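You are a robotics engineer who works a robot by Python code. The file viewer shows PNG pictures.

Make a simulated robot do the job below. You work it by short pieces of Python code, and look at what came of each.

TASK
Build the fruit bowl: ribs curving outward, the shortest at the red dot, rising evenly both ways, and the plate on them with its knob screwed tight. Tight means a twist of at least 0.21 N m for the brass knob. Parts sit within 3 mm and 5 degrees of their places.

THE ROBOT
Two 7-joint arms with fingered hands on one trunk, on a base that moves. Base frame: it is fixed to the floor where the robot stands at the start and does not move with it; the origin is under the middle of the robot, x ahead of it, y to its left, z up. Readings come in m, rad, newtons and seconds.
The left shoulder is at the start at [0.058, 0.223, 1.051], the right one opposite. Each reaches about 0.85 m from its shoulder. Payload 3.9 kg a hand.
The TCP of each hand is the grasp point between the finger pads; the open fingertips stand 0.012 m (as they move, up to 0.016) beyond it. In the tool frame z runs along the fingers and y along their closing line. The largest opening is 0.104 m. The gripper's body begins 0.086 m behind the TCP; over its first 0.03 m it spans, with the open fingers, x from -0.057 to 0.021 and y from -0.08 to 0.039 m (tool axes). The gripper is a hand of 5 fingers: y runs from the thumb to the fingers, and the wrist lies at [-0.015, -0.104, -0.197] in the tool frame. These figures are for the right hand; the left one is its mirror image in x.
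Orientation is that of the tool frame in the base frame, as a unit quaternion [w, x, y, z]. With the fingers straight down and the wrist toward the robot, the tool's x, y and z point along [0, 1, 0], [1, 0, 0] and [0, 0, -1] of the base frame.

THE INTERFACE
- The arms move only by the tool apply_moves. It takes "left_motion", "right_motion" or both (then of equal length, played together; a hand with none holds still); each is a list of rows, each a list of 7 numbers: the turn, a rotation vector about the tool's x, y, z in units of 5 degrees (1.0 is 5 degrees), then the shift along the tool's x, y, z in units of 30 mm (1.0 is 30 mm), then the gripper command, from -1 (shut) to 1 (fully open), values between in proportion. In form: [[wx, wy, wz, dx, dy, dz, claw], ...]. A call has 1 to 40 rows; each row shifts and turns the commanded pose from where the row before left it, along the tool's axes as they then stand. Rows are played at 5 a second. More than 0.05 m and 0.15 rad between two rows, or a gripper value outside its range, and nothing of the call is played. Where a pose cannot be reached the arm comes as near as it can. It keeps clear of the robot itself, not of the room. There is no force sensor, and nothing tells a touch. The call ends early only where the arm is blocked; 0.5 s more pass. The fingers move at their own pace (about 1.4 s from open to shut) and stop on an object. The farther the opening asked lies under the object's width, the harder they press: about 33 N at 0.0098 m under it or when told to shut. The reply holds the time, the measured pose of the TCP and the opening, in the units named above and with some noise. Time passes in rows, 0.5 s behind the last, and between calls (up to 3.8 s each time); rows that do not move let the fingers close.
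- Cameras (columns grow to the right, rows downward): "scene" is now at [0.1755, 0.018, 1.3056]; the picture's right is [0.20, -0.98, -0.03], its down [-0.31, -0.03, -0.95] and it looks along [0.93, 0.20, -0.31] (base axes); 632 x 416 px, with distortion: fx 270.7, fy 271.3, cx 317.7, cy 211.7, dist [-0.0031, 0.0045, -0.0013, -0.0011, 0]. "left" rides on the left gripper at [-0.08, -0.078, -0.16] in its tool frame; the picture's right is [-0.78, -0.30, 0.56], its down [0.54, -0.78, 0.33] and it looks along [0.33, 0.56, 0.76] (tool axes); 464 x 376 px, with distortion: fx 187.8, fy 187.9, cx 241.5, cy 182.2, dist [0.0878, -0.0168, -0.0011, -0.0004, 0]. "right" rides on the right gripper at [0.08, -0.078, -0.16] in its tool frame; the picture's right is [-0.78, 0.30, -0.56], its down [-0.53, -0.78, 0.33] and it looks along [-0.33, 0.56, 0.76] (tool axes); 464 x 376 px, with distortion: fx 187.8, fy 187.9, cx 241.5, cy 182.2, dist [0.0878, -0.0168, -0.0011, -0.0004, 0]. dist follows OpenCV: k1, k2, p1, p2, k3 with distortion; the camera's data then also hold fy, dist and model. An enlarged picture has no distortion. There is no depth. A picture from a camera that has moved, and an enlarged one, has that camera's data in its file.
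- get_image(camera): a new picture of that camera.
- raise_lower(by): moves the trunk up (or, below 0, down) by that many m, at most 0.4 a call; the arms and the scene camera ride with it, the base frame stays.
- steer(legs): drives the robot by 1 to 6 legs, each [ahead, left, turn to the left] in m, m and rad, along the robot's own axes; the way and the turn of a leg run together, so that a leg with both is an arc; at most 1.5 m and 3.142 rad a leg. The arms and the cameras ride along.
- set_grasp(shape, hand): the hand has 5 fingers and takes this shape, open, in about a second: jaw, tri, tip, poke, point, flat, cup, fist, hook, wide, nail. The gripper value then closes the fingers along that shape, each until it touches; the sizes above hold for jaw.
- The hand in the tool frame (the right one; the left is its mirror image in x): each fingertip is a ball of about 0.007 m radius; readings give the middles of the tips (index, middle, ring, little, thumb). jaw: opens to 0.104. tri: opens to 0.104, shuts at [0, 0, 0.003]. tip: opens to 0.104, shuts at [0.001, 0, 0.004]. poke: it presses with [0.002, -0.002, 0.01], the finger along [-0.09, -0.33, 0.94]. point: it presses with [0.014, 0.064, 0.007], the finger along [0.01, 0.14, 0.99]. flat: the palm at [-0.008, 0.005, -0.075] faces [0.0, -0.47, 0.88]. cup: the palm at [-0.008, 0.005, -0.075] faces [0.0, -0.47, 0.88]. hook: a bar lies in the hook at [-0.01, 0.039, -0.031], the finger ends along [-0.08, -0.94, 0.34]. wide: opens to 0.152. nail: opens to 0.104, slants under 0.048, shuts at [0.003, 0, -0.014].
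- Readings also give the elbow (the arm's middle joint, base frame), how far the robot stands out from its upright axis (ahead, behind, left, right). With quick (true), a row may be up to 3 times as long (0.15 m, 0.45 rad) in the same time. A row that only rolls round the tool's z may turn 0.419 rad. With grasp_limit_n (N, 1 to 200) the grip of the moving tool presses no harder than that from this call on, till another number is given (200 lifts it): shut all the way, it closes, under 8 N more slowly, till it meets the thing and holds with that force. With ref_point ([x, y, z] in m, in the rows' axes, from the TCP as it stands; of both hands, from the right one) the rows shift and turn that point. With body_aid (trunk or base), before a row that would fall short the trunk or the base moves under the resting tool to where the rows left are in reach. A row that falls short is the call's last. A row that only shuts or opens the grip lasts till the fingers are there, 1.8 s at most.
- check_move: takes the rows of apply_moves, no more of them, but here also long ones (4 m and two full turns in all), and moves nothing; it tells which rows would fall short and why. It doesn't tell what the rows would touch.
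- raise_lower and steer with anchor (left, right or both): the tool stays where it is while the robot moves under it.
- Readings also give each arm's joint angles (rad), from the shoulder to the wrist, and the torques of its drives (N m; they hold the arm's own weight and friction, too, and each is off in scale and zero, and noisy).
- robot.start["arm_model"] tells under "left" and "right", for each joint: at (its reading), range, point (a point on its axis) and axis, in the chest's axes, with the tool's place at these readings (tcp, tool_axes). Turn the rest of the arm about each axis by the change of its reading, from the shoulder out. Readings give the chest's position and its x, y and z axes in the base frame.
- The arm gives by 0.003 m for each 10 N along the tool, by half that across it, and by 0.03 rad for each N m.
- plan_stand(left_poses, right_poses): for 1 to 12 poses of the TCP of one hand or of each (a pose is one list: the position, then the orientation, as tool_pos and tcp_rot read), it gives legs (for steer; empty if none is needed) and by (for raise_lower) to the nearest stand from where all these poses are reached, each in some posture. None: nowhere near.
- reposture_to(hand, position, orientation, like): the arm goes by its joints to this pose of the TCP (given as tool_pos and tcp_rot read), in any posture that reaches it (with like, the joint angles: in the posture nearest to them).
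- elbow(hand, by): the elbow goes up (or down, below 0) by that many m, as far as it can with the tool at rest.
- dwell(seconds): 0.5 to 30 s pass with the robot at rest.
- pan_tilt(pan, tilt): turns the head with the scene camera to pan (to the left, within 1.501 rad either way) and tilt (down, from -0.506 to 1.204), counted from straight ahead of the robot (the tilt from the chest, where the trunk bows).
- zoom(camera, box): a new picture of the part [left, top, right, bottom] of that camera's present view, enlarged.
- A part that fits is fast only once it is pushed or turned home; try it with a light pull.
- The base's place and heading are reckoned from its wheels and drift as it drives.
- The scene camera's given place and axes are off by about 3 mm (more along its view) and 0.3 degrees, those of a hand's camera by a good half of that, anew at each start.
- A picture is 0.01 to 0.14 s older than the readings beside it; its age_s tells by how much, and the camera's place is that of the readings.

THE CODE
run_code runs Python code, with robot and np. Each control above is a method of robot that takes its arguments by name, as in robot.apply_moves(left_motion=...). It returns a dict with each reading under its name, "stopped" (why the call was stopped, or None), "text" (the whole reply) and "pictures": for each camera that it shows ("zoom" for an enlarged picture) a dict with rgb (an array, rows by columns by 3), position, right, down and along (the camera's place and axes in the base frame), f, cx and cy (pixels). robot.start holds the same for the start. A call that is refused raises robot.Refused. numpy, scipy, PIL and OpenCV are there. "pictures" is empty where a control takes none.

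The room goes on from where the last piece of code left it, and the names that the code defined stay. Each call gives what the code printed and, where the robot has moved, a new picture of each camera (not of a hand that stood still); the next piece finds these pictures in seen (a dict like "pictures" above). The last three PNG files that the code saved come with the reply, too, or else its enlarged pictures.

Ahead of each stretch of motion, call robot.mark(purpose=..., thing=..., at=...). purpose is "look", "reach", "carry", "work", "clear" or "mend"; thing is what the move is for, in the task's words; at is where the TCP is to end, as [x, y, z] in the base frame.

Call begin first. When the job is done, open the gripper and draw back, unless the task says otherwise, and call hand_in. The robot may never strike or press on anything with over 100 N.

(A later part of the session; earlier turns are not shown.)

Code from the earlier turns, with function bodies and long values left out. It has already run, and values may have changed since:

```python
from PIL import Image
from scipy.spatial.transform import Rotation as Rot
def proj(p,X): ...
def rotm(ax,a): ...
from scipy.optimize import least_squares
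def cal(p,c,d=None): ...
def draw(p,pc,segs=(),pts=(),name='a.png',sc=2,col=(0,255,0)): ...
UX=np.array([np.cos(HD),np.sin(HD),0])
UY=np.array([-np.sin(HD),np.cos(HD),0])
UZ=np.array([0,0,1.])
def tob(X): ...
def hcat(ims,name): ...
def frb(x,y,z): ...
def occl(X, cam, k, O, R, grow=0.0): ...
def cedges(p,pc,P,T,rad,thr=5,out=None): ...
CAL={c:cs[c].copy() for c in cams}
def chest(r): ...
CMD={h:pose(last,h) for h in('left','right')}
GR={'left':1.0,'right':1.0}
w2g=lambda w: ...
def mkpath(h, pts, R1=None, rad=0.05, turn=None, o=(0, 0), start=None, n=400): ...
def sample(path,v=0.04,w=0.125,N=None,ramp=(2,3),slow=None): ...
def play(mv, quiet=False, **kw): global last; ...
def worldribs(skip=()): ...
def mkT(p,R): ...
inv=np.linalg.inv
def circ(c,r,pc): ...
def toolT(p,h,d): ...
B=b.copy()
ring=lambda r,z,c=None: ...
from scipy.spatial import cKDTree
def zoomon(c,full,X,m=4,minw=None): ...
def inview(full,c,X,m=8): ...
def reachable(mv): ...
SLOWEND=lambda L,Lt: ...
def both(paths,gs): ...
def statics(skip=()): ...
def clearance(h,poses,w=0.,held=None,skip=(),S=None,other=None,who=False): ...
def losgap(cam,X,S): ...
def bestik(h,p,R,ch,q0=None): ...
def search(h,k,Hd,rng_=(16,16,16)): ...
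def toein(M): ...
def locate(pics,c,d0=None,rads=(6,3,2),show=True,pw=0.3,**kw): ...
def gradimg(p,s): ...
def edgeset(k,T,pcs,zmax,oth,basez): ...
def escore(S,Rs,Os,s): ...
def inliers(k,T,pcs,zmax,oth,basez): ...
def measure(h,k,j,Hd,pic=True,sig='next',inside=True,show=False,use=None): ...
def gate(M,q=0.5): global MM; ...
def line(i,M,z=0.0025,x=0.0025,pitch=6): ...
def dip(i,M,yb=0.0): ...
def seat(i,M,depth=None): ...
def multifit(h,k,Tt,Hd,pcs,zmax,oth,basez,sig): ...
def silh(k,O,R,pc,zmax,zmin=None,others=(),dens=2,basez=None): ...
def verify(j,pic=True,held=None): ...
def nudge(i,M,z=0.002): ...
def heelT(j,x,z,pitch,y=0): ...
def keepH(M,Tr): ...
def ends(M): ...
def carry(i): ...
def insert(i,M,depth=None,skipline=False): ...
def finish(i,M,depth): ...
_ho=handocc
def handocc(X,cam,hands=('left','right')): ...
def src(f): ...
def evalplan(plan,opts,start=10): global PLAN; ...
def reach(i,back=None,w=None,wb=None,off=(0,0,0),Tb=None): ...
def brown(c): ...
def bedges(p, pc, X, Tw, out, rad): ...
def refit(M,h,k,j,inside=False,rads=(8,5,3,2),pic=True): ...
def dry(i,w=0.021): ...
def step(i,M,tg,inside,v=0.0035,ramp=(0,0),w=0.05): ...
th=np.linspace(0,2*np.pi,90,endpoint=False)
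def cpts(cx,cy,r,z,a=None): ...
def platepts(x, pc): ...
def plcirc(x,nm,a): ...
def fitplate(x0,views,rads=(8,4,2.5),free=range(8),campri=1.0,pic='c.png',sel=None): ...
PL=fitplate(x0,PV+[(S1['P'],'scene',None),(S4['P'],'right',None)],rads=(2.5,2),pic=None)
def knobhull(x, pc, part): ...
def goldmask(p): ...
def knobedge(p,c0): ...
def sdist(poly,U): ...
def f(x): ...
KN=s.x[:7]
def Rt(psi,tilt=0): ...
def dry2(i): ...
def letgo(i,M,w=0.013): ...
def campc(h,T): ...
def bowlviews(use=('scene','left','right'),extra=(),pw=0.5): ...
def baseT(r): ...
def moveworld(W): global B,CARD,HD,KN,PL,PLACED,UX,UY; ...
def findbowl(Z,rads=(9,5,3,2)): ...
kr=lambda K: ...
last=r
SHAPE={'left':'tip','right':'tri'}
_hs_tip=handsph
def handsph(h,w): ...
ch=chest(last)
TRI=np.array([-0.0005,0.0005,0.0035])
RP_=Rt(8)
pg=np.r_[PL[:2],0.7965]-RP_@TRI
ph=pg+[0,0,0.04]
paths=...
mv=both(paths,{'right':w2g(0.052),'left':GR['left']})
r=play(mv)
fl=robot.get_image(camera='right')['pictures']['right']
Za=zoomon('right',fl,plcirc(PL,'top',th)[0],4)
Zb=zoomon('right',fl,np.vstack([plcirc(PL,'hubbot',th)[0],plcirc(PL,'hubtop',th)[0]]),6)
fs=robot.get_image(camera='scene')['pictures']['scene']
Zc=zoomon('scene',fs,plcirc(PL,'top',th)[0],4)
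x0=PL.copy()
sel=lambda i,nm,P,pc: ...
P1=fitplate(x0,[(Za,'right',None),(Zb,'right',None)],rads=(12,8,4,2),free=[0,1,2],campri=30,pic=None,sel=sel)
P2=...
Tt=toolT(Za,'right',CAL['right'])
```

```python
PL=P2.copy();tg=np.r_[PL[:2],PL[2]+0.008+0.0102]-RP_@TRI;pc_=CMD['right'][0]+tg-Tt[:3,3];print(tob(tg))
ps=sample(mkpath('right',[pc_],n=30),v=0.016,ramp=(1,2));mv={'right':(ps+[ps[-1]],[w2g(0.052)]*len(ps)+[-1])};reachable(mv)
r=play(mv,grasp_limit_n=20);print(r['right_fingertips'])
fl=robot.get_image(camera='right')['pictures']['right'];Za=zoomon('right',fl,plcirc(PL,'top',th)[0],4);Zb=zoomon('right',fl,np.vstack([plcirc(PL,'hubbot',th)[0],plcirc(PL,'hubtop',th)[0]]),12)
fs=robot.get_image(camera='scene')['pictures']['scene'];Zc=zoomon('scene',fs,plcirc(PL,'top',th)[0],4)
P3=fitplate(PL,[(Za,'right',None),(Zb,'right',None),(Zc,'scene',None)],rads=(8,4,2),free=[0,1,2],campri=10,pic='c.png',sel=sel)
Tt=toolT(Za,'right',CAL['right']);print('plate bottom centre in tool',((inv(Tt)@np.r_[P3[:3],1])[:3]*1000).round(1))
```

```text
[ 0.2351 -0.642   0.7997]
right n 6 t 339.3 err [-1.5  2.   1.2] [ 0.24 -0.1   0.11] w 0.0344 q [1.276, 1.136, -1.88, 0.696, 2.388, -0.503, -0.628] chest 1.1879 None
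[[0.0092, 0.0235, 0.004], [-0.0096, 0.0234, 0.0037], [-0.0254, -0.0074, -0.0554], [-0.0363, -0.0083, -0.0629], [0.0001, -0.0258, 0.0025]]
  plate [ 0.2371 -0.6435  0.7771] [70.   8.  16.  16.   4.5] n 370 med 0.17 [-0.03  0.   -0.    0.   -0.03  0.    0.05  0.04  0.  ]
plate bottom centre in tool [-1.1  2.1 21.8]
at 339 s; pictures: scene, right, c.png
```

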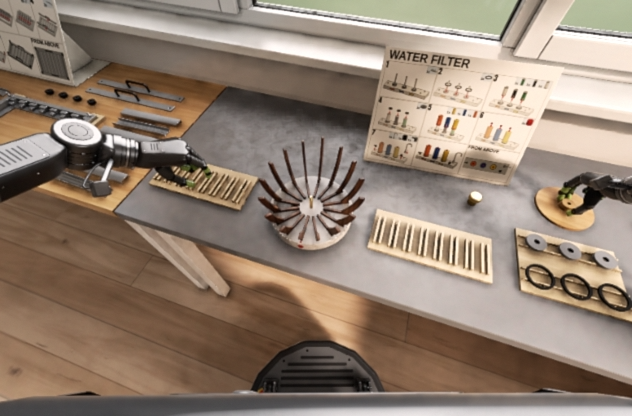

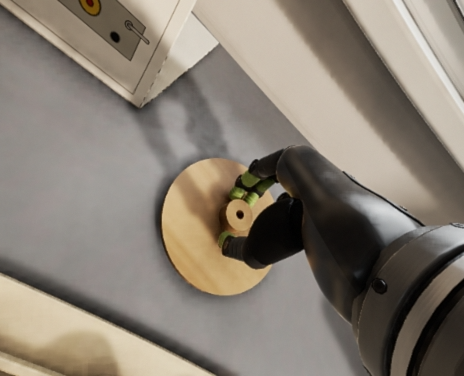

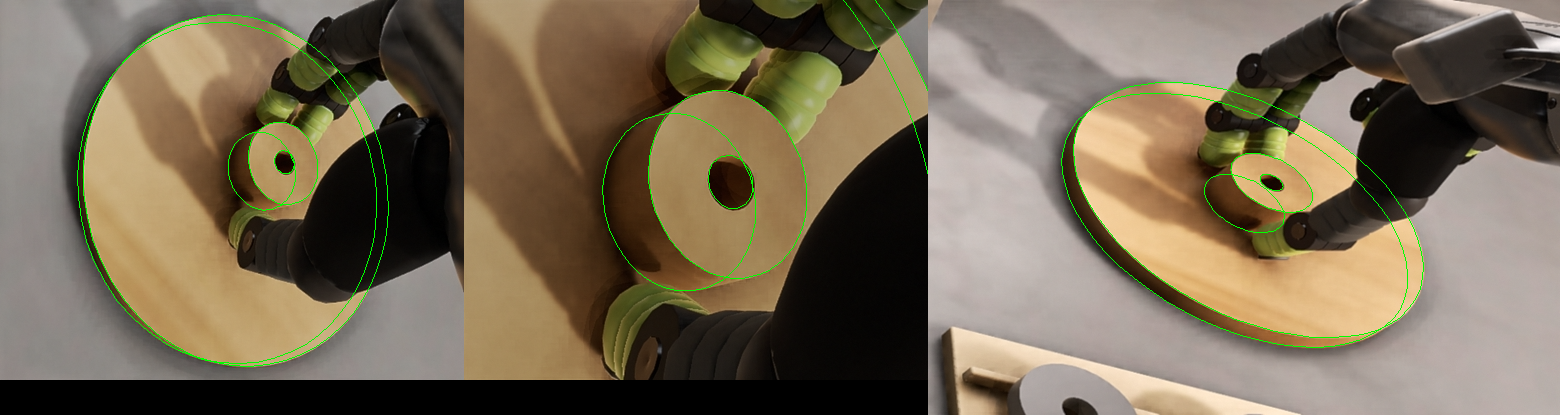

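```python
POSTH=0.047
HP=inv(Tt)@mkT(P3[:3],np.eye(3))     # plate frame (bottom centre, z up) in the tool
PC=np.vstack([cpts(0,0,r_,z_,np.linspace(0,2*np.pi,n_,endpoint=False))[0] for r_,z_,n_ in((0.07,0,120),(0.07,0.008,120),(0.055,0,60),(0.04,0,40),(0.025,0,24),(0.012,0,12))])
def plateclear(poses,H):
    st=np.vstack([statics(),KN[:3]+[[0,0,0.03]]]);tr=cKDTree(st);return np.array([tr.query((mkT(p,R)@H@np.c_[PC,np.ones(len(PC))].T).T[:,:3])[0].min()*1000-3 for p,R in poses]).round().astype(int)
Rb_=Rt(75);p1=np.r_[B[:2],B[2]+POSTH+0.013]-Rb_@HP[:3,3];p0=CMD['right'][0];zc=0.955
path=mkpath('right',[np.r_[p0[:2],zc],np.r_[p1[:2],zc],p1],Rb_,rad=0.09,o=(0.04,0.05))
mv={'right':(sample(path,v=0.036,w=0.1,ramp=(4,3),slow=SLOWEND),None)};print(plateclear(mv['right'][0],HP),clearance('right',mv['right'][0],0.035)[0]);reachable(mv);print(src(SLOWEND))
```

```text
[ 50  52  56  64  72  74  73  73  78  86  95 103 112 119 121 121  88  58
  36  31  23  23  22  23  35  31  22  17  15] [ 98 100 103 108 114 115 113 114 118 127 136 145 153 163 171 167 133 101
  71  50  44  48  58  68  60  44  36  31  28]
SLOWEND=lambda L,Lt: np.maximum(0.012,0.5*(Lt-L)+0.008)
at 339 s; pictures: scene
```

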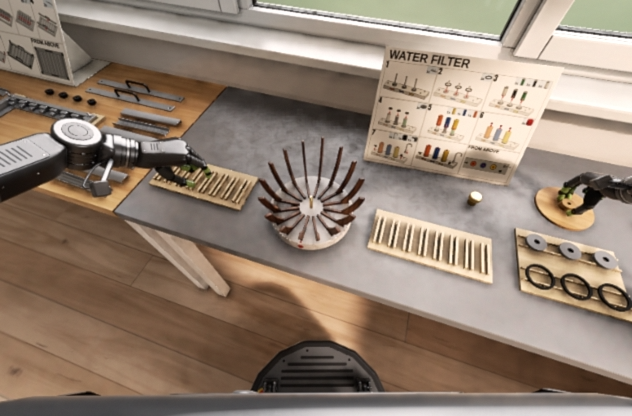

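```python
robot.mark(purpose="carry",thing="plate",at=[float(v) for v in p1-[0,0,POSTH+0.013-0.008]])
r=play(mv);print(r['right_fingertips'])
HELD={'plate':None,'knob':None}
def discocc(X,cam,T,discs,eps=0.0008):
    x=(X-T[:3,3])@T[:3,:3];c=(cam-T[:3,3])@T[:3,:3];out=np.zeros(len(X),bool);L=np.linalg.norm(c-x,axis=1)
    for r_,z_ in discs:
        t=(z_-x[:,2])/(c[2]-x[:,2]);q=x+t[:,None]*(c-x);out|=(t*L>eps)&(t<1)&(np.hypot(q[:,0],q[:,1])<r_)
    return out
PDISC=[(0.0712,z_) for z_ in(0,0.004,0.008)]+[(0.017,z_) for z_ in(0.012,0.016,0.02,0.024)]
KDISC=[(0.013,z_) for z_ in(0,.005,.01,.015)]+[(0.017,z_) for z_ in(.019,.024,.03)]
_handocc0=handocc
def handocc(X,cam,hands=('left','right'),parts=True):
    out=_handocc0(X,cam,hands) if HELD['plate'] is None or HELD['plate'][2,3]>B[2]+0.03 else _ho(X,cam,hands)
    if len(X) and parts:
        if HELD['plate'] is not None: out|=discocc(X,cam,HELD['plate'],PDISC)
        if HELD['knob'] is not None: out|=discocc(X,cam,HELD['knob'],KDISC)
    return out
def ribocc(X,cam):
    out=np.zeros(len(X),bool)
    for k,O,R,_ in worldribs(): out|=occl(X,cam,k,O,R,grow=0.0015)
    return out
def plateedges(T,pc,bot=True):
    c=(pc['position']-T[:3,3])@T[:3,:3];a=np.linspace(0,2*np.pi,180,endpoint=False);near=np.cos(a-np.arctan2(c[1],c[0]));Ps=[];Ts=[]
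    for r_,z_,aa in((0.07,0.008,a),(0.07,0,a[near>0.4] if bot and c[2]/np.hypot(*c[:2])<1.2 else a[:0]),(0.016,0.024,a[::4]),(0.016,0.008,a[near>0.4][::4]),(0.0045,0.024,a[::12])):
        P,Tn=cpts(0,0,r_,z_,aa);Ps.append(P);Ts.append(Tn)
    P,Tn=np.vstack(Ps),np.vstack(Ts);X=T[:3,3]+P@T[:3,:3].T;cam=pc['position']
    ok=~_ho(X,cam)&~ribocc(X,cam)&~(discocc(X,cam,T,PDISC[3:])&(np.hypot(P[:,0],P[:,1])>0.02))
    if HELD['knob'] is not None: ok&=~discocc(X,cam,HELD['knob'],KDISC)
    return P[ok],Tn[ok]
def platesegs(T): return [T[:3,3]+cpts(0,0,r_,z_,np.linspace(0,2*np.pi,80))[0]@T[:3,:3].T for r_,z_ in((0.07,0.008),(0.07,0),(0.016,0.024),(0.0045,0.024))]
def measplate(T0,rads=(12,7,4,2.5,2),pic='m.png',held=True,use=('right','scene','left')):
    HELD['plate']=T0;G=[];whole=np.vstack([ring(.125,B[2]+0.05)[::10],ring(.11,B[2])[::10]]);rim=np.vstack(platesegs(T0)[:2])
    for c in use:
        fl=robot.get_image(camera=c)['pictures'][c];ok=(whole-fl['position'])@fl['along']>0.05
        ps_=[zoomon(c,fl,whole[ok],2),zoomon(c,fl,rim,4)];G.append([c,ps_,locate(ps_,c,pw=0.6)])
    x=np.zeros(5);Tof=lambda x:T0@mkT(x[2:],Rot.from_rotvec([x[0],x[1],0]).as_matrix())
    pcs=[(g[1][1],cal(g[1][1],g[0],g[2])) for g in G]
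    for rad in rads:
        T=Tof(x);E=[]
        for p,pc in pcs:
            P,Tn=plateedges(T,pc,bot=rad<=4);uv,n,ok=cedges(p,pc,T[:3,3]+P@T[:3,:3].T,Tn@T[:3,:3].T,rad);E.append((pc,P[ok],uv[ok],n[ok]))
        def f(x,parts=False):
            T=Tof(x);o=[((proj(pc,T[:3,3]+P@T[:3,:3].T)-uv)*n).sum(1) if len(P) else np.zeros(0) for pc,P,uv,n in E]
            return ' | '.join('%d/%.2f'%(len(a),np.median(np.abs(a)) if len(a) else 0) for a in o) if parts else np.concatenate(o)
        x=least_squares(f,x,loss='cauchy',f_scale=0.18*rad,x_scale=1e-3).x
    T=Tof(x);HELD['plate']=T;b=tob(T[:3,3]);nb=T[:3,2]@np.c_[UX,UY,UZ];d=T[:3,3]-B[:3]
    print('  fit',f(x,True),'| hole mouth (mm from post axis, over base)',(np.array([d@UX,d@UY,d[2]])*1000).round(2),'tilt',np.degrees(nb[:2]).round(2))
    if pic: hcat([draw(p,pc,platesegs(T),name=None,sc=1) for p,pc in pcs],pic)
    Mm=dict(T=T,G=G)
    if held: Mm['Tt']=toolT(G[0][1][0],'right',G[0][2]);Mm['Hd']=inv(Mm['Tt'])@T;print('  in hand',(Mm['Hd'][:3,3]*1000).round(1),np.degrees(Mm['Hd'][:2,2]).round(2),'tool-cmd',((Mm['Tt'][:3,3]-CMD['right'][0])*1000).round(1))
    return Mm
MP=measplate(mkT(*CMD['right'])@HP)
```

```text
right n 29 t 346.3 err [-2.4  0.7  1. ] [-0.11  0.03 -0.03] w 0.0001 q [1.717, 0.407, -2.032, 1.688, 1.319, -0.541, 0.489] chest 1.1855 None
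[[0.0094, 0.0005, 0.0029], [-0.0098, 0.001, 0.0018], [-0.0256, -0.0037, -0.0661], [-0.0368, -0.0052, -0.0706], [-0.0004, 0.0035, 0.0002]]
  right n 334 med 0.13 [ 0.07 -0.01  0.07] [1.  2.3 2.9]
  scene n 524 med 0.14 [0.12 0.23 0.23] [-0.8 -0.9  4.6]
  left n 395 med 0.23 [ 0.19 -0.    0.1 ] [-1.   1.2  2.2]
  fit 31/1.03 | 101/0.99 | 136/0.81 | hole mouth (mm from post axis, over base) [ 2.63  1.88 56.39] tilt [2.46 0.55]
  in hand [-4.3  4.1 25.2] [-2.09  1.23] tool-cmd [-0.7  0.9 -0.3]
at 350 s; pictures: scene, right, m.png
```

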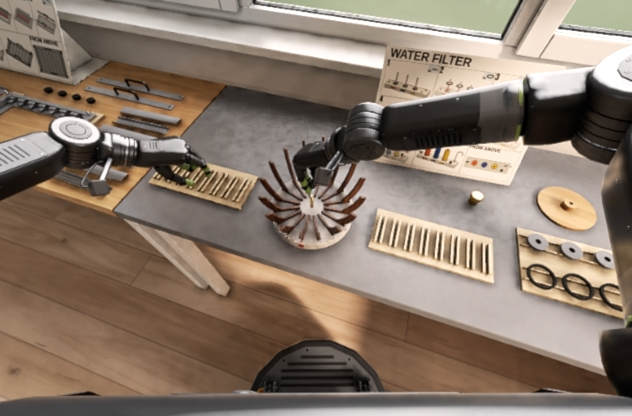

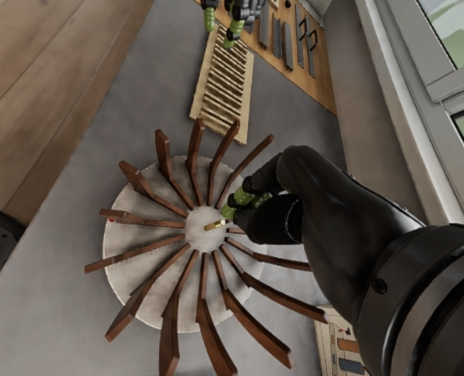

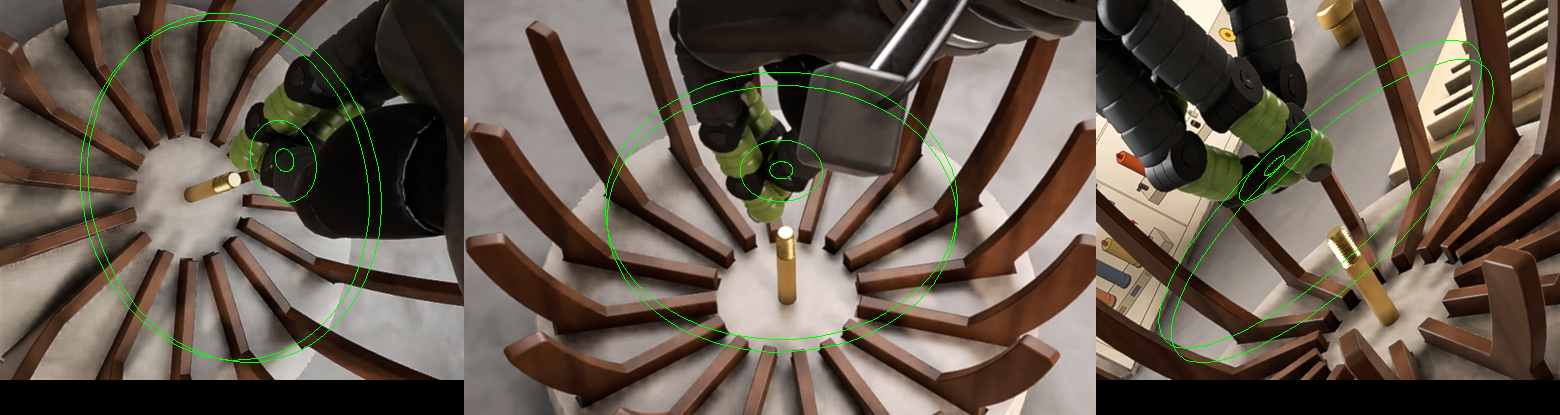

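```python
HELD['plate']=None
a=Image.fromarray((255*(Zc['rgb']/255.)**0.7).astype(np.uint8)).crop((230,90,450,290)).resize((880,800),Image.BICUBIC)
b=Image.fromarray((255*(Zb['rgb']/255.)**0.7).astype(np.uint8)).resize((977,800),Image.BICUBIC)
hcat([a,b],'a.png')
ft=np.array([[0.0092, 0.0235, 0.004], [-0.0096, 0.0234, 0.0037],[0.0001, -0.0258, 0.0025]]);print(np.hypot(*(ft[:,:2]-HP[:2,3]).T))
ims=[]
for p,c in((Zc,'scene'),(Zb,'right'),(Za,'right')):
    pc=cal(p,c);ims.append(draw(p,pc,[circ(Tt[:3,3]+Tt[:3,:3]@f,0.007,pc) for f in ft],name=None,sc=1))
hcat(ims,'b.png')
fs=robot.get_image(camera='scene')['pictures']['scene'];Zd=zoomon('scene',fs,plcirc(PL,'top',th)[0],4)
P4=fitplate(PL,[(Zd,'scene',None)],rads=(12,8,4,2),free=[0,1],campri=30,pic='c.png',sel=sel)
```

```text
[0.02377928 0.02297653 0.02788491]
  plate [ 0.2347 -0.6436  0.778 ] [70.   8.  16.  16.   4.5] n 157 med 0.08 [ 0.  0. -0.]
at 352 s; pictures: a.png, b.png, c.png
```

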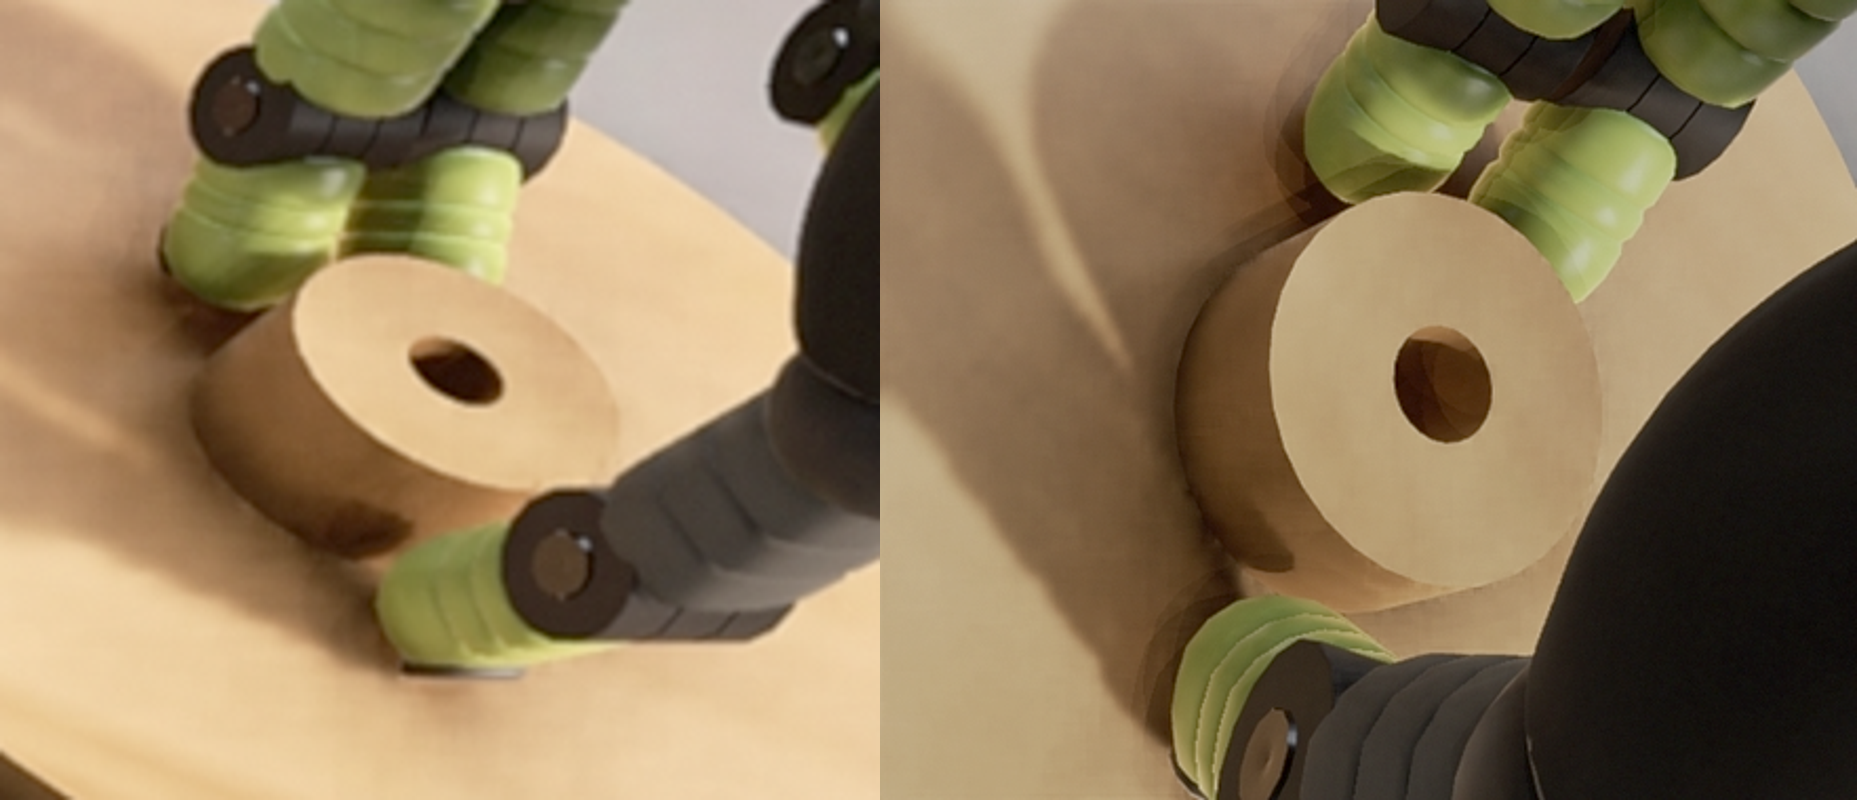

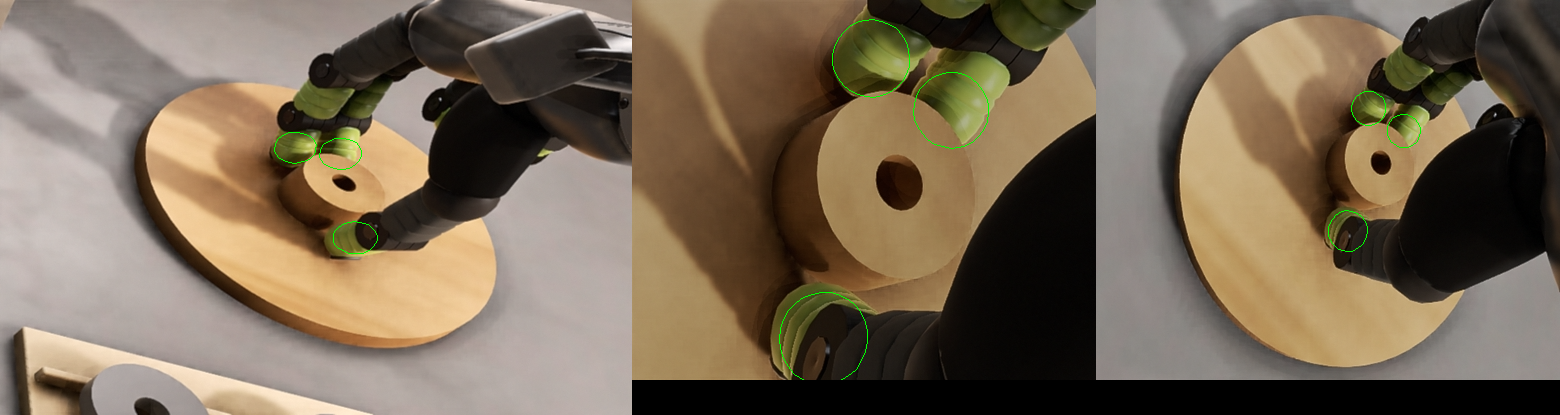

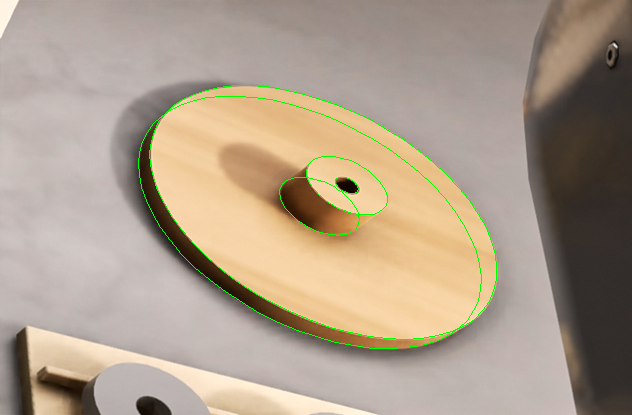

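```python
PL[:2]=P4[:2];pg=np.r_[PL[:2],PL[2]+0.008+0.0157]-RP_@[-0.0003,0.0003,0];ph=pg+[0,0,0.022]-[0,0.002,0];p0=CMD['right'][0];zc=0.93
path=mkpath('right',[np.r_[p0[:2],zc],np.r_[ph[:2],zc],ph],RP_,rad=0.09,o=(0.02,0.03))
mv={'right':(sample(path,v=0.044,w=0.12,slow=SLOWEND),w2g(0.043))};print(clearance('right',mv['right'][0],0.043)[0]);assert clearance('right',mv['right'][0],0.043)[0].min()>12;reachable(mv)
robot.mark(purpose="mend",thing="plate",at=[float(v) for v in pg]);r=play(mv);print(r['right_fingertips'],r['right_joint torques'])
def lookplate(pic='c.png'):
    global Za,Zb,Zc
    fl=robot.get_image(camera='right')['pictures']['right'];Za=zoomon('right',fl,plcirc(PL,'top',th)[0],4);Zb=zoomon('right',fl,np.vstack([plcirc(PL,'hubbot',th)[0],plcirc(PL,'hubtop',th)[0]]),20)
    fs=robot.get_image(camera='scene')['pictures']['scene'];Zc=zoomon('scene',fs,plcirc(PL,'top',th)[0],4)
    P=fitplate(PL,[(Za,'right',None),(Zb,'right',None),(Zc,'scene',None)],rads=(10,6,4,2),free=[0,1,2],campri=10,pic=pic,sel=sel)
    Tt=toolT(Za,'right',CAL['right']);print('  disc top centre in tool',((inv(Tt)@np.r_[P[:2],P[2]+0.008,1])[:3]*1000).round(1),'tool-cmd',((Tt[:3,3]-CMD['right'][0])*1000).round(1));return P,Tt
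P2,Tt=lookplate()
```

```text
[ 41  53  35  25  19  44  85 128 161 149 138 127 116 106  99 100 106 106
 104 102 101 101]
right n 22 t 359.9 err [-0.6  2.7  1. ] [-0.15  0.17 -0.21] w 0.0435 q [1.361, 1.185, -1.916, 0.778, 2.271, -0.515, -0.522] chest 1.1887 None
[[0.0081, 0.0293, 0.0044], [-0.0095, 0.0277, 0.0041], [-0.0254, -0.0074, -0.0549], [-0.0361, -0.0086, -0.0611], [0.0001, -0.0295, 0.0035]] [9.14, 6.77, 6.29, -1.25, 0.17, 0.8, 0.11]
  plate [ 0.2363 -0.6451  0.7777] [70.   8.  16.  16.   4.5] n 387 med 0.17 [-0.    0.   -0.    0.   -0.02  0.    0.06  0.05  0.  ]
  disc top centre in tool [-1.6  2.9 38.5] tool-cmd [-1.1  1.9  0.6]
at 360 s; pictures: scene, right, c.png
```

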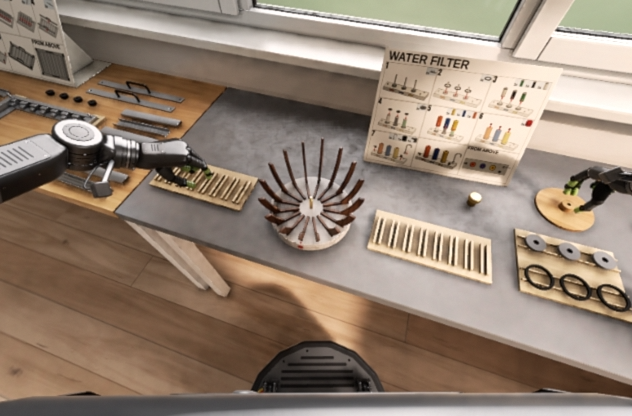

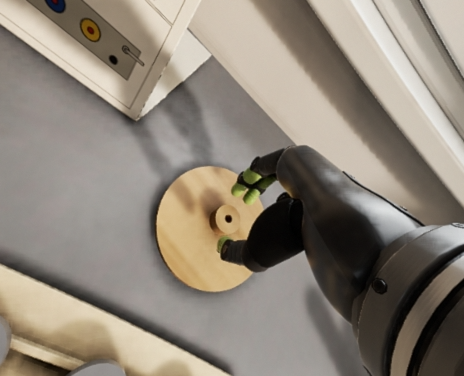

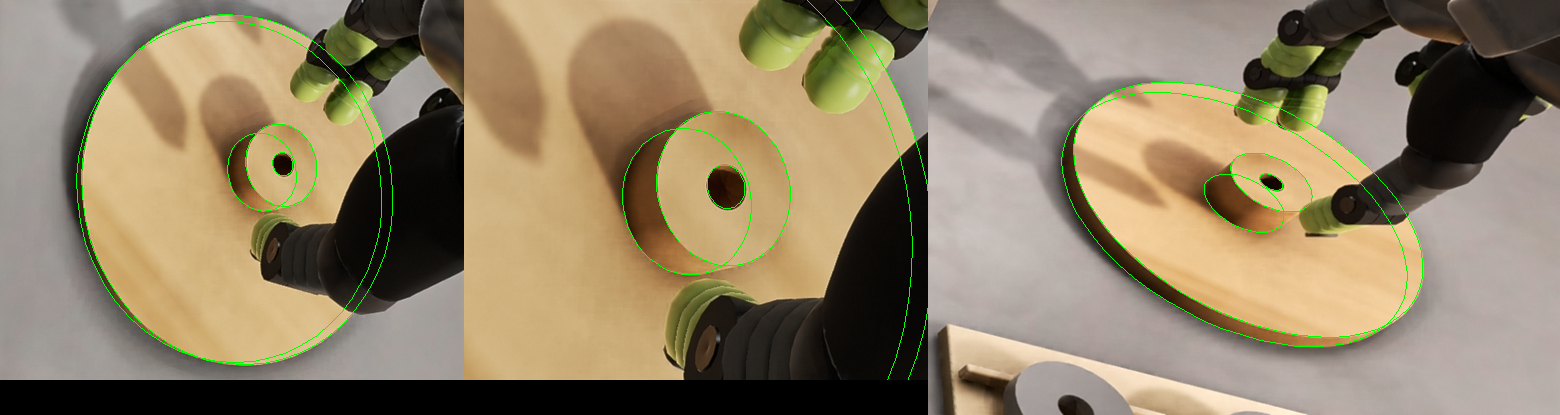

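```python
PL=P2.copy();tg=np.r_[PL[:2],PL[2]+0.008]-RP_@[-0.0004,-0.0003,0.0157];pc_=CMD['right'][0]+tg-Tt[:3,3];print(tob(tg))
ps=sample(mkpath('right',[pc_+[0,0,0.012],pc_],rad=0.01,n=30),v=0.011,ramp=(1,1));mv={'right':(ps+[ps[-1]],[w2g(0.043)]*len(ps)+[-1])}
r=play(mv,grasp_limit_n=20);print(r['right_fingertips'],r['right_joint torques'])
P3,Tt=lookplate();ft=np.array(r['right_fingertips'])[[0,1,4]];hb=(inv(Tt)@np.r_[P3[:3],1])[:3];print('tip distances from the hub axis',(np.hypot(*(ft[:,:2]-hb[:2]).T)*1000).round(1))
```

```text
[ 0.2365 -0.6446  0.8014]
right n 5 t 362.3 err [-1.3  1.1  1.4] [-0.15  0.17 -0.21] w 0.0248 q [1.25, 1.124, -1.836, 0.665, 2.361, -0.518, -0.627] chest 1.1887 None
[[0.0084, 0.0187, 0.0044], [-0.0092, 0.0173, 0.0034], [-0.0248, -0.0065, -0.0568], [-0.036, -0.0083, -0.0631], [0.0006, -0.0213, 0.0028]] [9.32, 7.96, 6.02, -1.47, 0.42, 0.82, -0.03]
  plate [ 0.2361 -0.6447  0.7764] [70.   8.  16.  16.   4.5] n 356 med 0.20 [-0.    0.   -0.    0.   -0.    0.   -0.   -0.01  0.01]
  disc top centre in tool [ 0.4  0.1 14.9] tool-cmd [-1.6  1.6 -1.5]
tip distances from the hub axis [20.2 19.7 21.4]
at 362 s; pictures: scene, right, c.png
```

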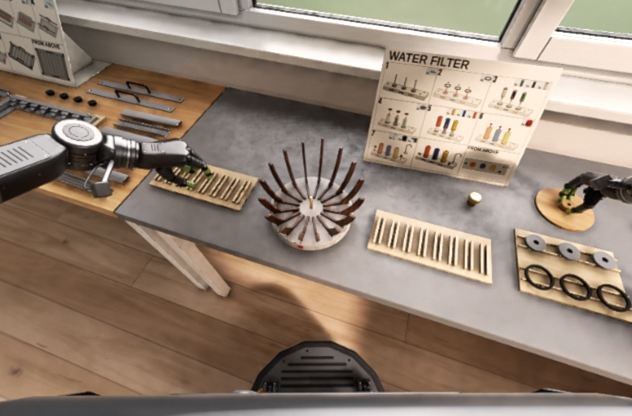

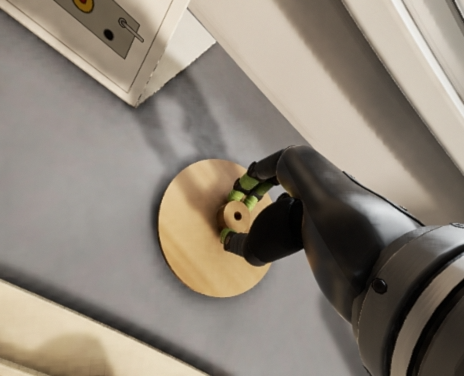

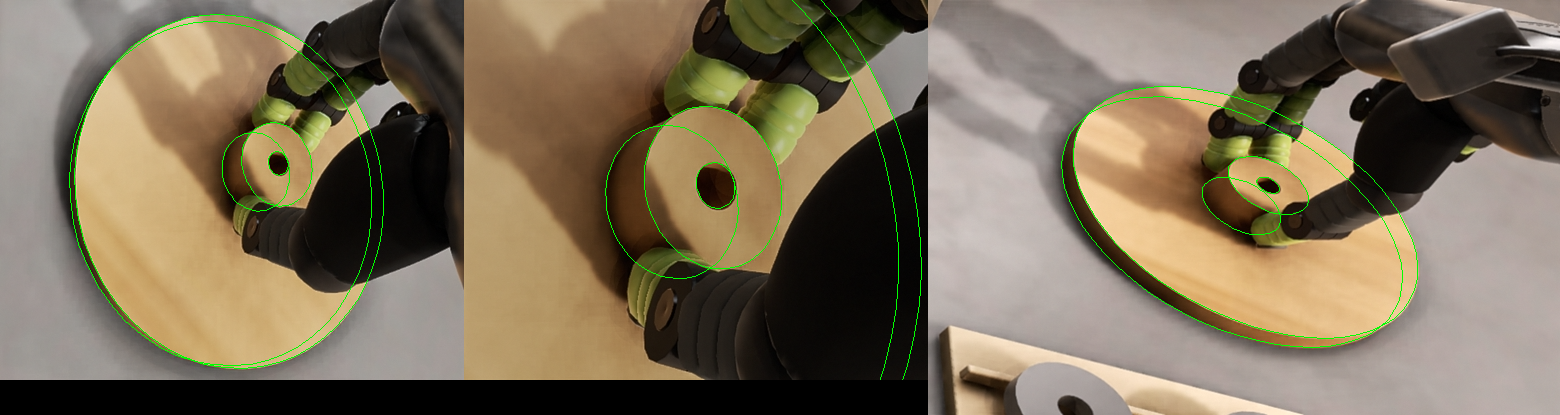

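```python
HP=inv(Tt)@mkT(P3[:3],np.eye(3));p1=np.r_[B[:2],B[2]+POSTH+0.014]-Rb_@HP[:3,3]-[-0.001,0.001,0]
robot.mark(purpose="carry",thing="plate",at=[float(v) for v in p1-[0,0,POSTH+0.014-0.008]])
p0,R0=CMD['right'];r=play({'right':([(p0+[0,0,z_],R0) for z_ in(0.004,0.012,0.023,0.035)],None)});print(r['right_fingertips'],r['right_joint torques'])
assert r['right_width']>0.021
fs=robot.get_image(camera='scene')['pictures']['scene'];fl=robot.get_image(camera='right')['pictures']['right'];Tp=mkT(*CMD['right'])@HP
Za=zoomon('right',fl,platesegs(Tp)[0],4);Zc=zoomon('scene',fs,platesegs(Tp)[0],8)
hcat([draw(p,cal(p,c),platesegs(Tp),name=None,sc=1) for p,c in((Za,'right'),(Zc,'scene'))],'c.png')
```

```text
right n 4 t 363.6 err [-0.6  0.7  0.2] [-0.15  0.17 -0.21] w 0.0218 q [1.403, 1.178, -1.951, 0.756, 2.29, -0.541, -0.534] chest 1.1884 None
[[0.0083, 0.0188, 0.0043], [-0.01, 0.0179, 0.0023], [-0.0251, -0.0054, -0.0656], [-0.036, -0.006, -0.0698], [-0.0008, -0.0187, 0.0024]] [10.15, 6.37, 6.26, -1.44, 0.18, 0.87, 0.11]
at 364 s; pictures: scene, right, c.png
```

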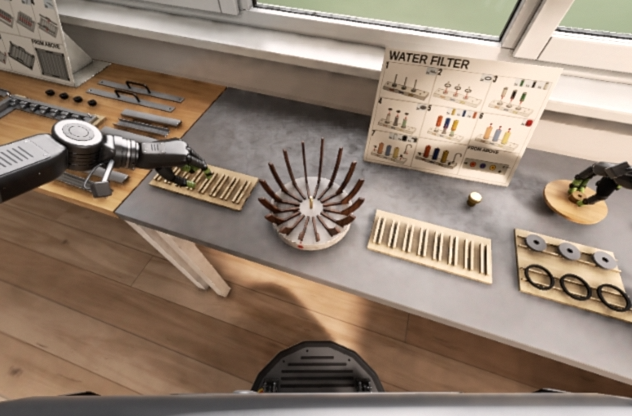

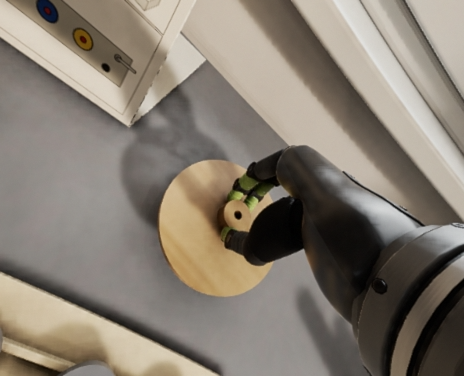

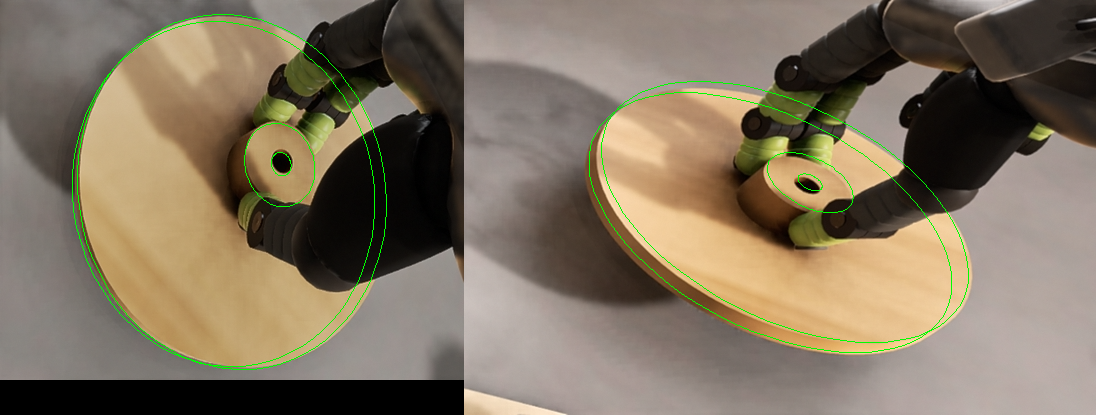

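```python
def fit5(T0,pcs,rads=(12,7,4,2.5,2),pic='c.png'):
    x=np.zeros(5);Tof=lambda x:T0@mkT(x[2:],Rot.from_rotvec([x[0],x[1],0]).as_matrix())
    for rad in rads:
        T=Tof(x);E=[]
        for p,pc in pcs:
            P,Tn=plateedges(T,pc,bot=rad<=4);uv,n,ok=cedges(p,pc,T[:3,3]+P@T[:3,:3].T,Tn@T[:3,:3].T,rad);E.append((pc,P[ok],uv[ok],n[ok]))
        def f(x,parts=False):
            T=Tof(x);o=[((proj(pc,T[:3,3]+P@T[:3,:3].T)-uv)*n).sum(1) if len(P) else np.zeros(0) for pc,P,uv,n in E]
            return ' | '.join('%d/%.2f'%(len(a),np.median(np.abs(a)) if len(a) else 0) for a in o) if parts else np.concatenate(o)
        x=least_squares(f,x,loss='cauchy',f_scale=0.18*rad,x_scale=1e-3).x
    T=Tof(x);print('  fit',f(x,True))
    if pic: hcat([draw(p,pc,platesegs(T),name=None,sc=1) for p,pc in pcs],pic)
    return T
Tt=toolT(Za,'right',CAL['right'])
for pcs in([(Za,cal(Za,'right'))],[(Za,cal(Za,'right')),(Zc,cal(Zc,'scene'))]):
    T=fit5(Tt@HP,pcs);H2=inv(Tt)@T;print((H2[:3,3]*1000).round(1),np.degrees(H2[:2,2]).round(2),'was',(HP[:3,3]*1000).round(1),np.degrees(HP[:2,2]).round(2))
```

```text
fit 179/0.10
[-0.2  0.8 22.9] [1.59 0.98] was [ 0.4  0.1 22.9] [-0.03 -0.23]
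  fit 117/1.08 | 270/0.14
[-1.5  0.5 25.7] [1.8  0.78] was [ 0.4  0.1 22.9] [-0.03 -0.23]
at 364 s; pictures: c.png
```

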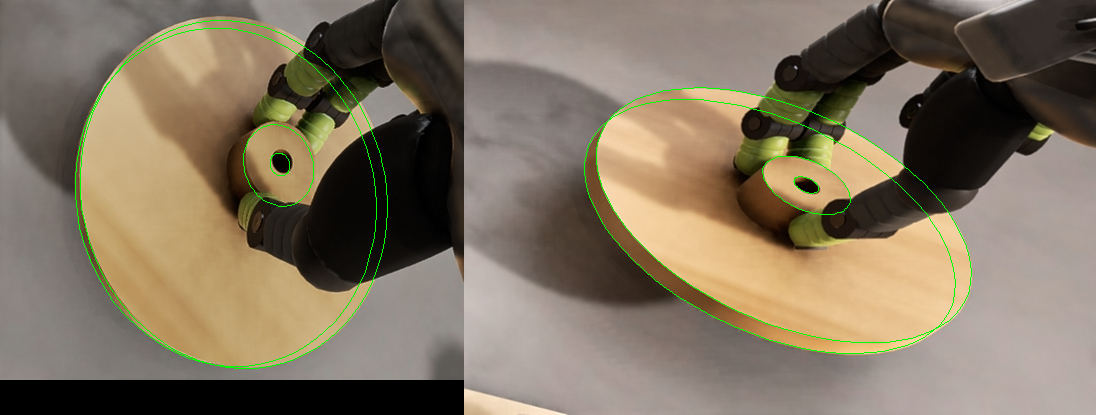

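```python
T=fit5(Tt@HP,[(Za,cal(Za,'right'))],pic=None);HP=inv(Tt)@T
def level(R,H):
    n=R@H[:3,2];ax=np.cross(n,[0,0,1]);return Rot.from_rotvec(ax/np.linalg.norm(ax)*np.arcsin(np.linalg.norm(ax))).as_matrix()@R
Rb_=level(Rt(75),HP);p1=np.r_[B[:2],B[2]+POSTH+0.014]-Rb_@HP[:3,3]-[-0.001,0.001,0];p0=CMD['right'][0];zc=0.957
path=mkpath('right',[np.r_[p0[:2],zc],np.r_[p1[:2],zc],p1],Rb_,rad=0.09,o=(0.02,0.05))
mv={'right':(sample(path,v=0.034,w=0.1,ramp=(4,3),slow=SLOWEND),None)};pcl=plateclear(mv['right'][0],HP);print(pcl);assert pcl.min()>12;reachable(mv)
r=play(mv);print(r['right_fingertips']);assert r['right_width']>0.015
MP=measplate(mkT(*CMD['right'])@HP)
```

```text
fit 179/0.10
[ 58  61  66  72  75  74  73  75  83  92 100 108 116 120 125 111  80  52
  35  29  23  24  23  23  34  32  22  17  15]
right n 29 t 370.5 err [-1.   1.1  0.5] [ 0.14  0.08 -0.25] w 0.0209 q [1.686, 0.426, -2.004, 1.665, 1.361, -0.525, 0.428] chest 1.1888 None
[[0.0076, 0.0181, 0.0038], [-0.0094, 0.017, 0.0038], [-0.0247, -0.0037, -0.0658], [-0.0368, -0.0058, -0.0713], [0.001, -0.0192, 0.003]]
  right n 317 med 0.12 [-0.15  0.02  0.01] [0.3 1.1 2.6]
  scene n 515 med 0.15 [0.14 0.23 0.24] [-0.8 -0.9  4.6]
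  left n 403 med 0.25 [ 0.31 -0.02  0.03] [-1.1  2.4  3.3]
  fit 140/0.17 | 187/0.17 | 246/0.19 | hole mouth (mm from post axis, over base) [ 1.08  1.37 61.16] tilt [ 0.14 -0.54]
  in hand [ 0.1  0.6 23.1] [1.35 0.74] tool-cmd [0.7 1.9 0.3]
at 370 s; pictures: scene, right, m.png
```

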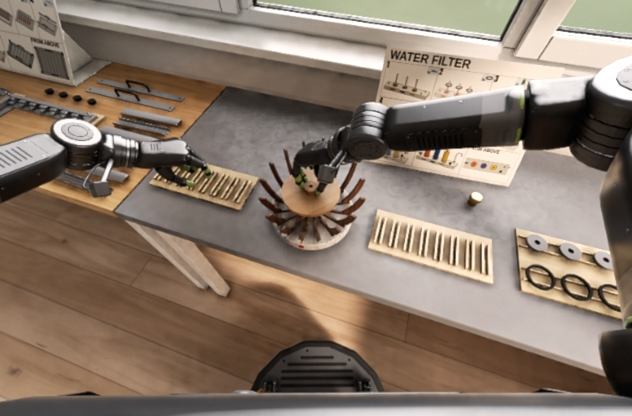

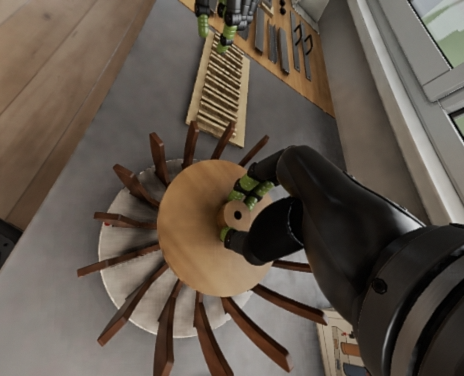

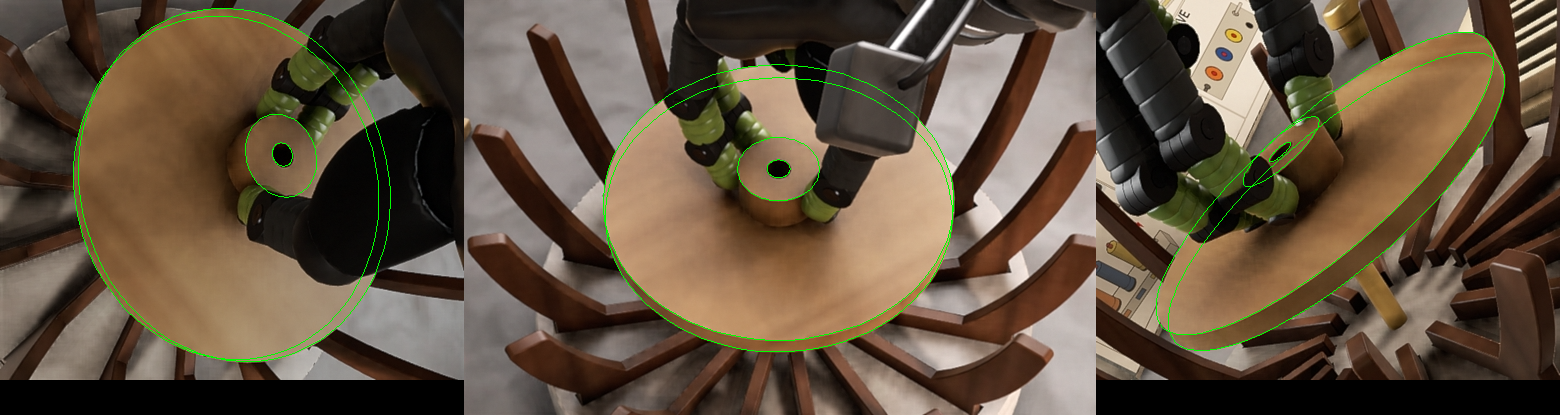

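```python
def platecmd(Mm,z,dxy=(0,0),lev=True):
    p,R=CMD['right'];T=Mm['T'];Rl=level(np.eye(3),T) if lev else np.eye(3);tg=np.r_[B[:2],B[2]+z]+dxy[0]*UX+dxy[1]*UY
    return tg+Rl@(p-T[:3,3]),Rl@R
def platemove(Mm,z,v=0.004,ramp=(0,1),**kw):
    p,R=platecmd(Mm,z,**kw);ps=sample(mkpath('right',[p],R,n=30),v=v,ramp=ramp);r=play({'right':(ps,None)});print('  tips',np.array(r['right_fingertips'])[[0,1,4]].tolist(),r['right_joint torques'])
    return mkT(*CMD['right'])@inv(mkT(*ps0))@Mm['T']
ps0=CMD['right'];Tn_=platemove(MP,0.0495,v=0.006);MP=measplate(Tn_,rads=(7,4,2.5,2))
```

```text
right n 3 t 371.4 err [-2.   1.4  1.9] [ 0.05 -0.12 -0.14] w 0.0209 q [1.667, 0.421, -2.011, 1.662, 1.328, -0.522, 0.447] chest 1.1888 None
  tips [[0.0076, 0.0181, 0.0038], [-0.0094, 0.017, 0.0038], [0.0002, -0.0194, 0.0025]] [13.17, 1.88, 10.47, 0.25, -0.41, 0.94, 0.07]
  right n 306 med 0.13 [ 0.    0.03 -0.05] [1.2 0.4 2.7]
  scene n 522 med 0.14 [0.12 0.24 0.22] [-1.  -0.9  4.5]
  left n 413 med 0.24 [ 0.3  -0.02  0.01] [-1.1  2.4  3.1]
  fit 146/0.42 | 183/0.18 | 266/0.11 | hole mouth (mm from post axis, over base) [-0.19 -1.02 49.86] tilt [0.11 0.02]
  in hand [-0.1  0.4 22.7] [1.33 0.84] tool-cmd [0.2 1.2 0.3]
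at 371 s; pictures: scene, right, m.png
```

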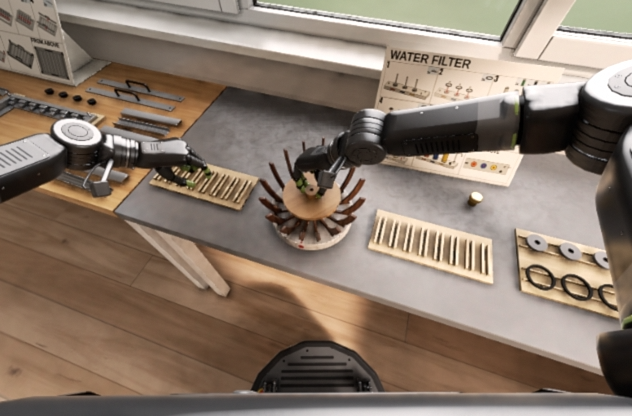

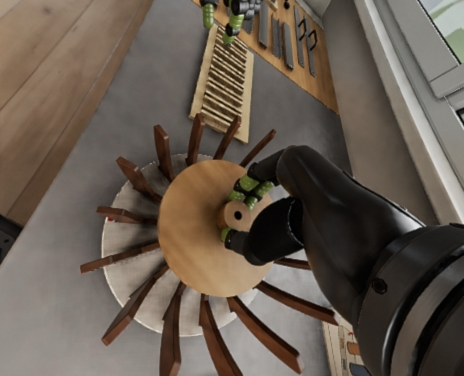

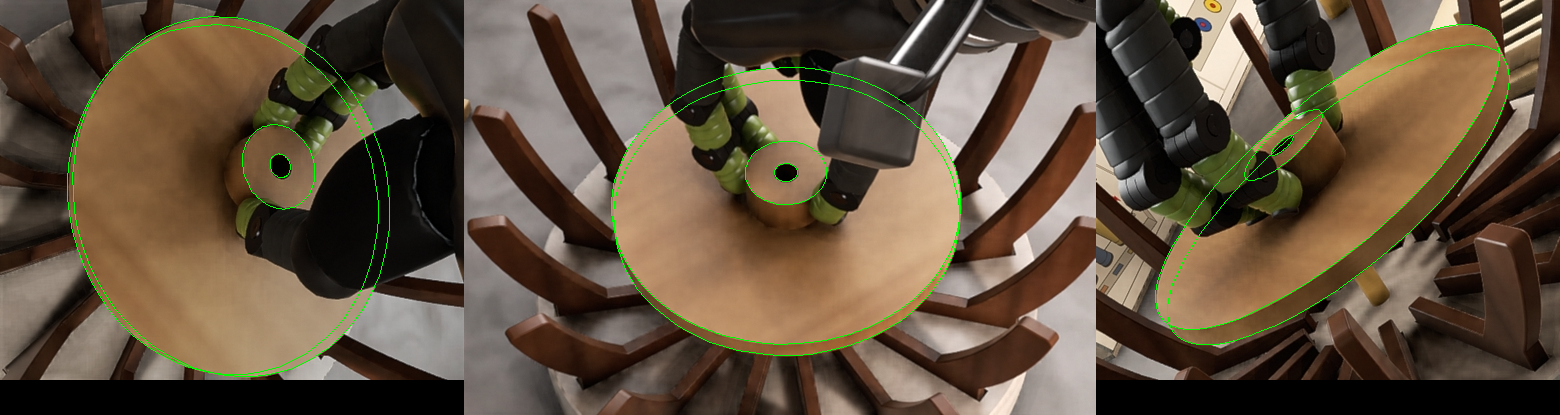

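```python
ps0=CMD['right'];a=platecmd(MP,0.048,lev=False);b=platecmd(MP,0.045,lev=False);c=platecmd(MP,0.042,lev=False)
r=play({'right':([a,b,c],None)});print(r['right_joint torques'])
MP=measplate(mkT(*CMD['right'])@inv(mkT(*ps0))@MP['T'],rads=(9,6,4,2.5,2))
```

```text
right n 3 t 372.3 err [0.1 1.3 0.2] [ 0.09 -0.01 -0.14] w 0.0209 q [1.649, 0.414, -2.012, 1.646, 1.314, -0.515, 0.449] chest 1.1888 None
[13.03, 1.61, 10.46, 0.14, -0.42, 0.95, 0.14]
  right n 305 med 0.13 [-0.1  -0.   -0.01] [1.1 1.2 2.2]
  scene n 520 med 0.15 [0.11 0.24 0.22] [-0.9 -1.1  4.5]
  left n 425 med 0.23 [ 0.26 -0.    0.03] [-1.1  2.   3.2]
  fit 153/0.27 | 178/0.14 | 260/0.17 | hole mouth (mm from post axis, over base) [ 0.43  0.34 42.02] tilt [ 0.14 -0.01]
  in hand [-0.2  0.5 23.1] [1.24 0.73] tool-cmd [0.6 1.4 0.7]
at 372 s; pictures: scene, right, m.png
```

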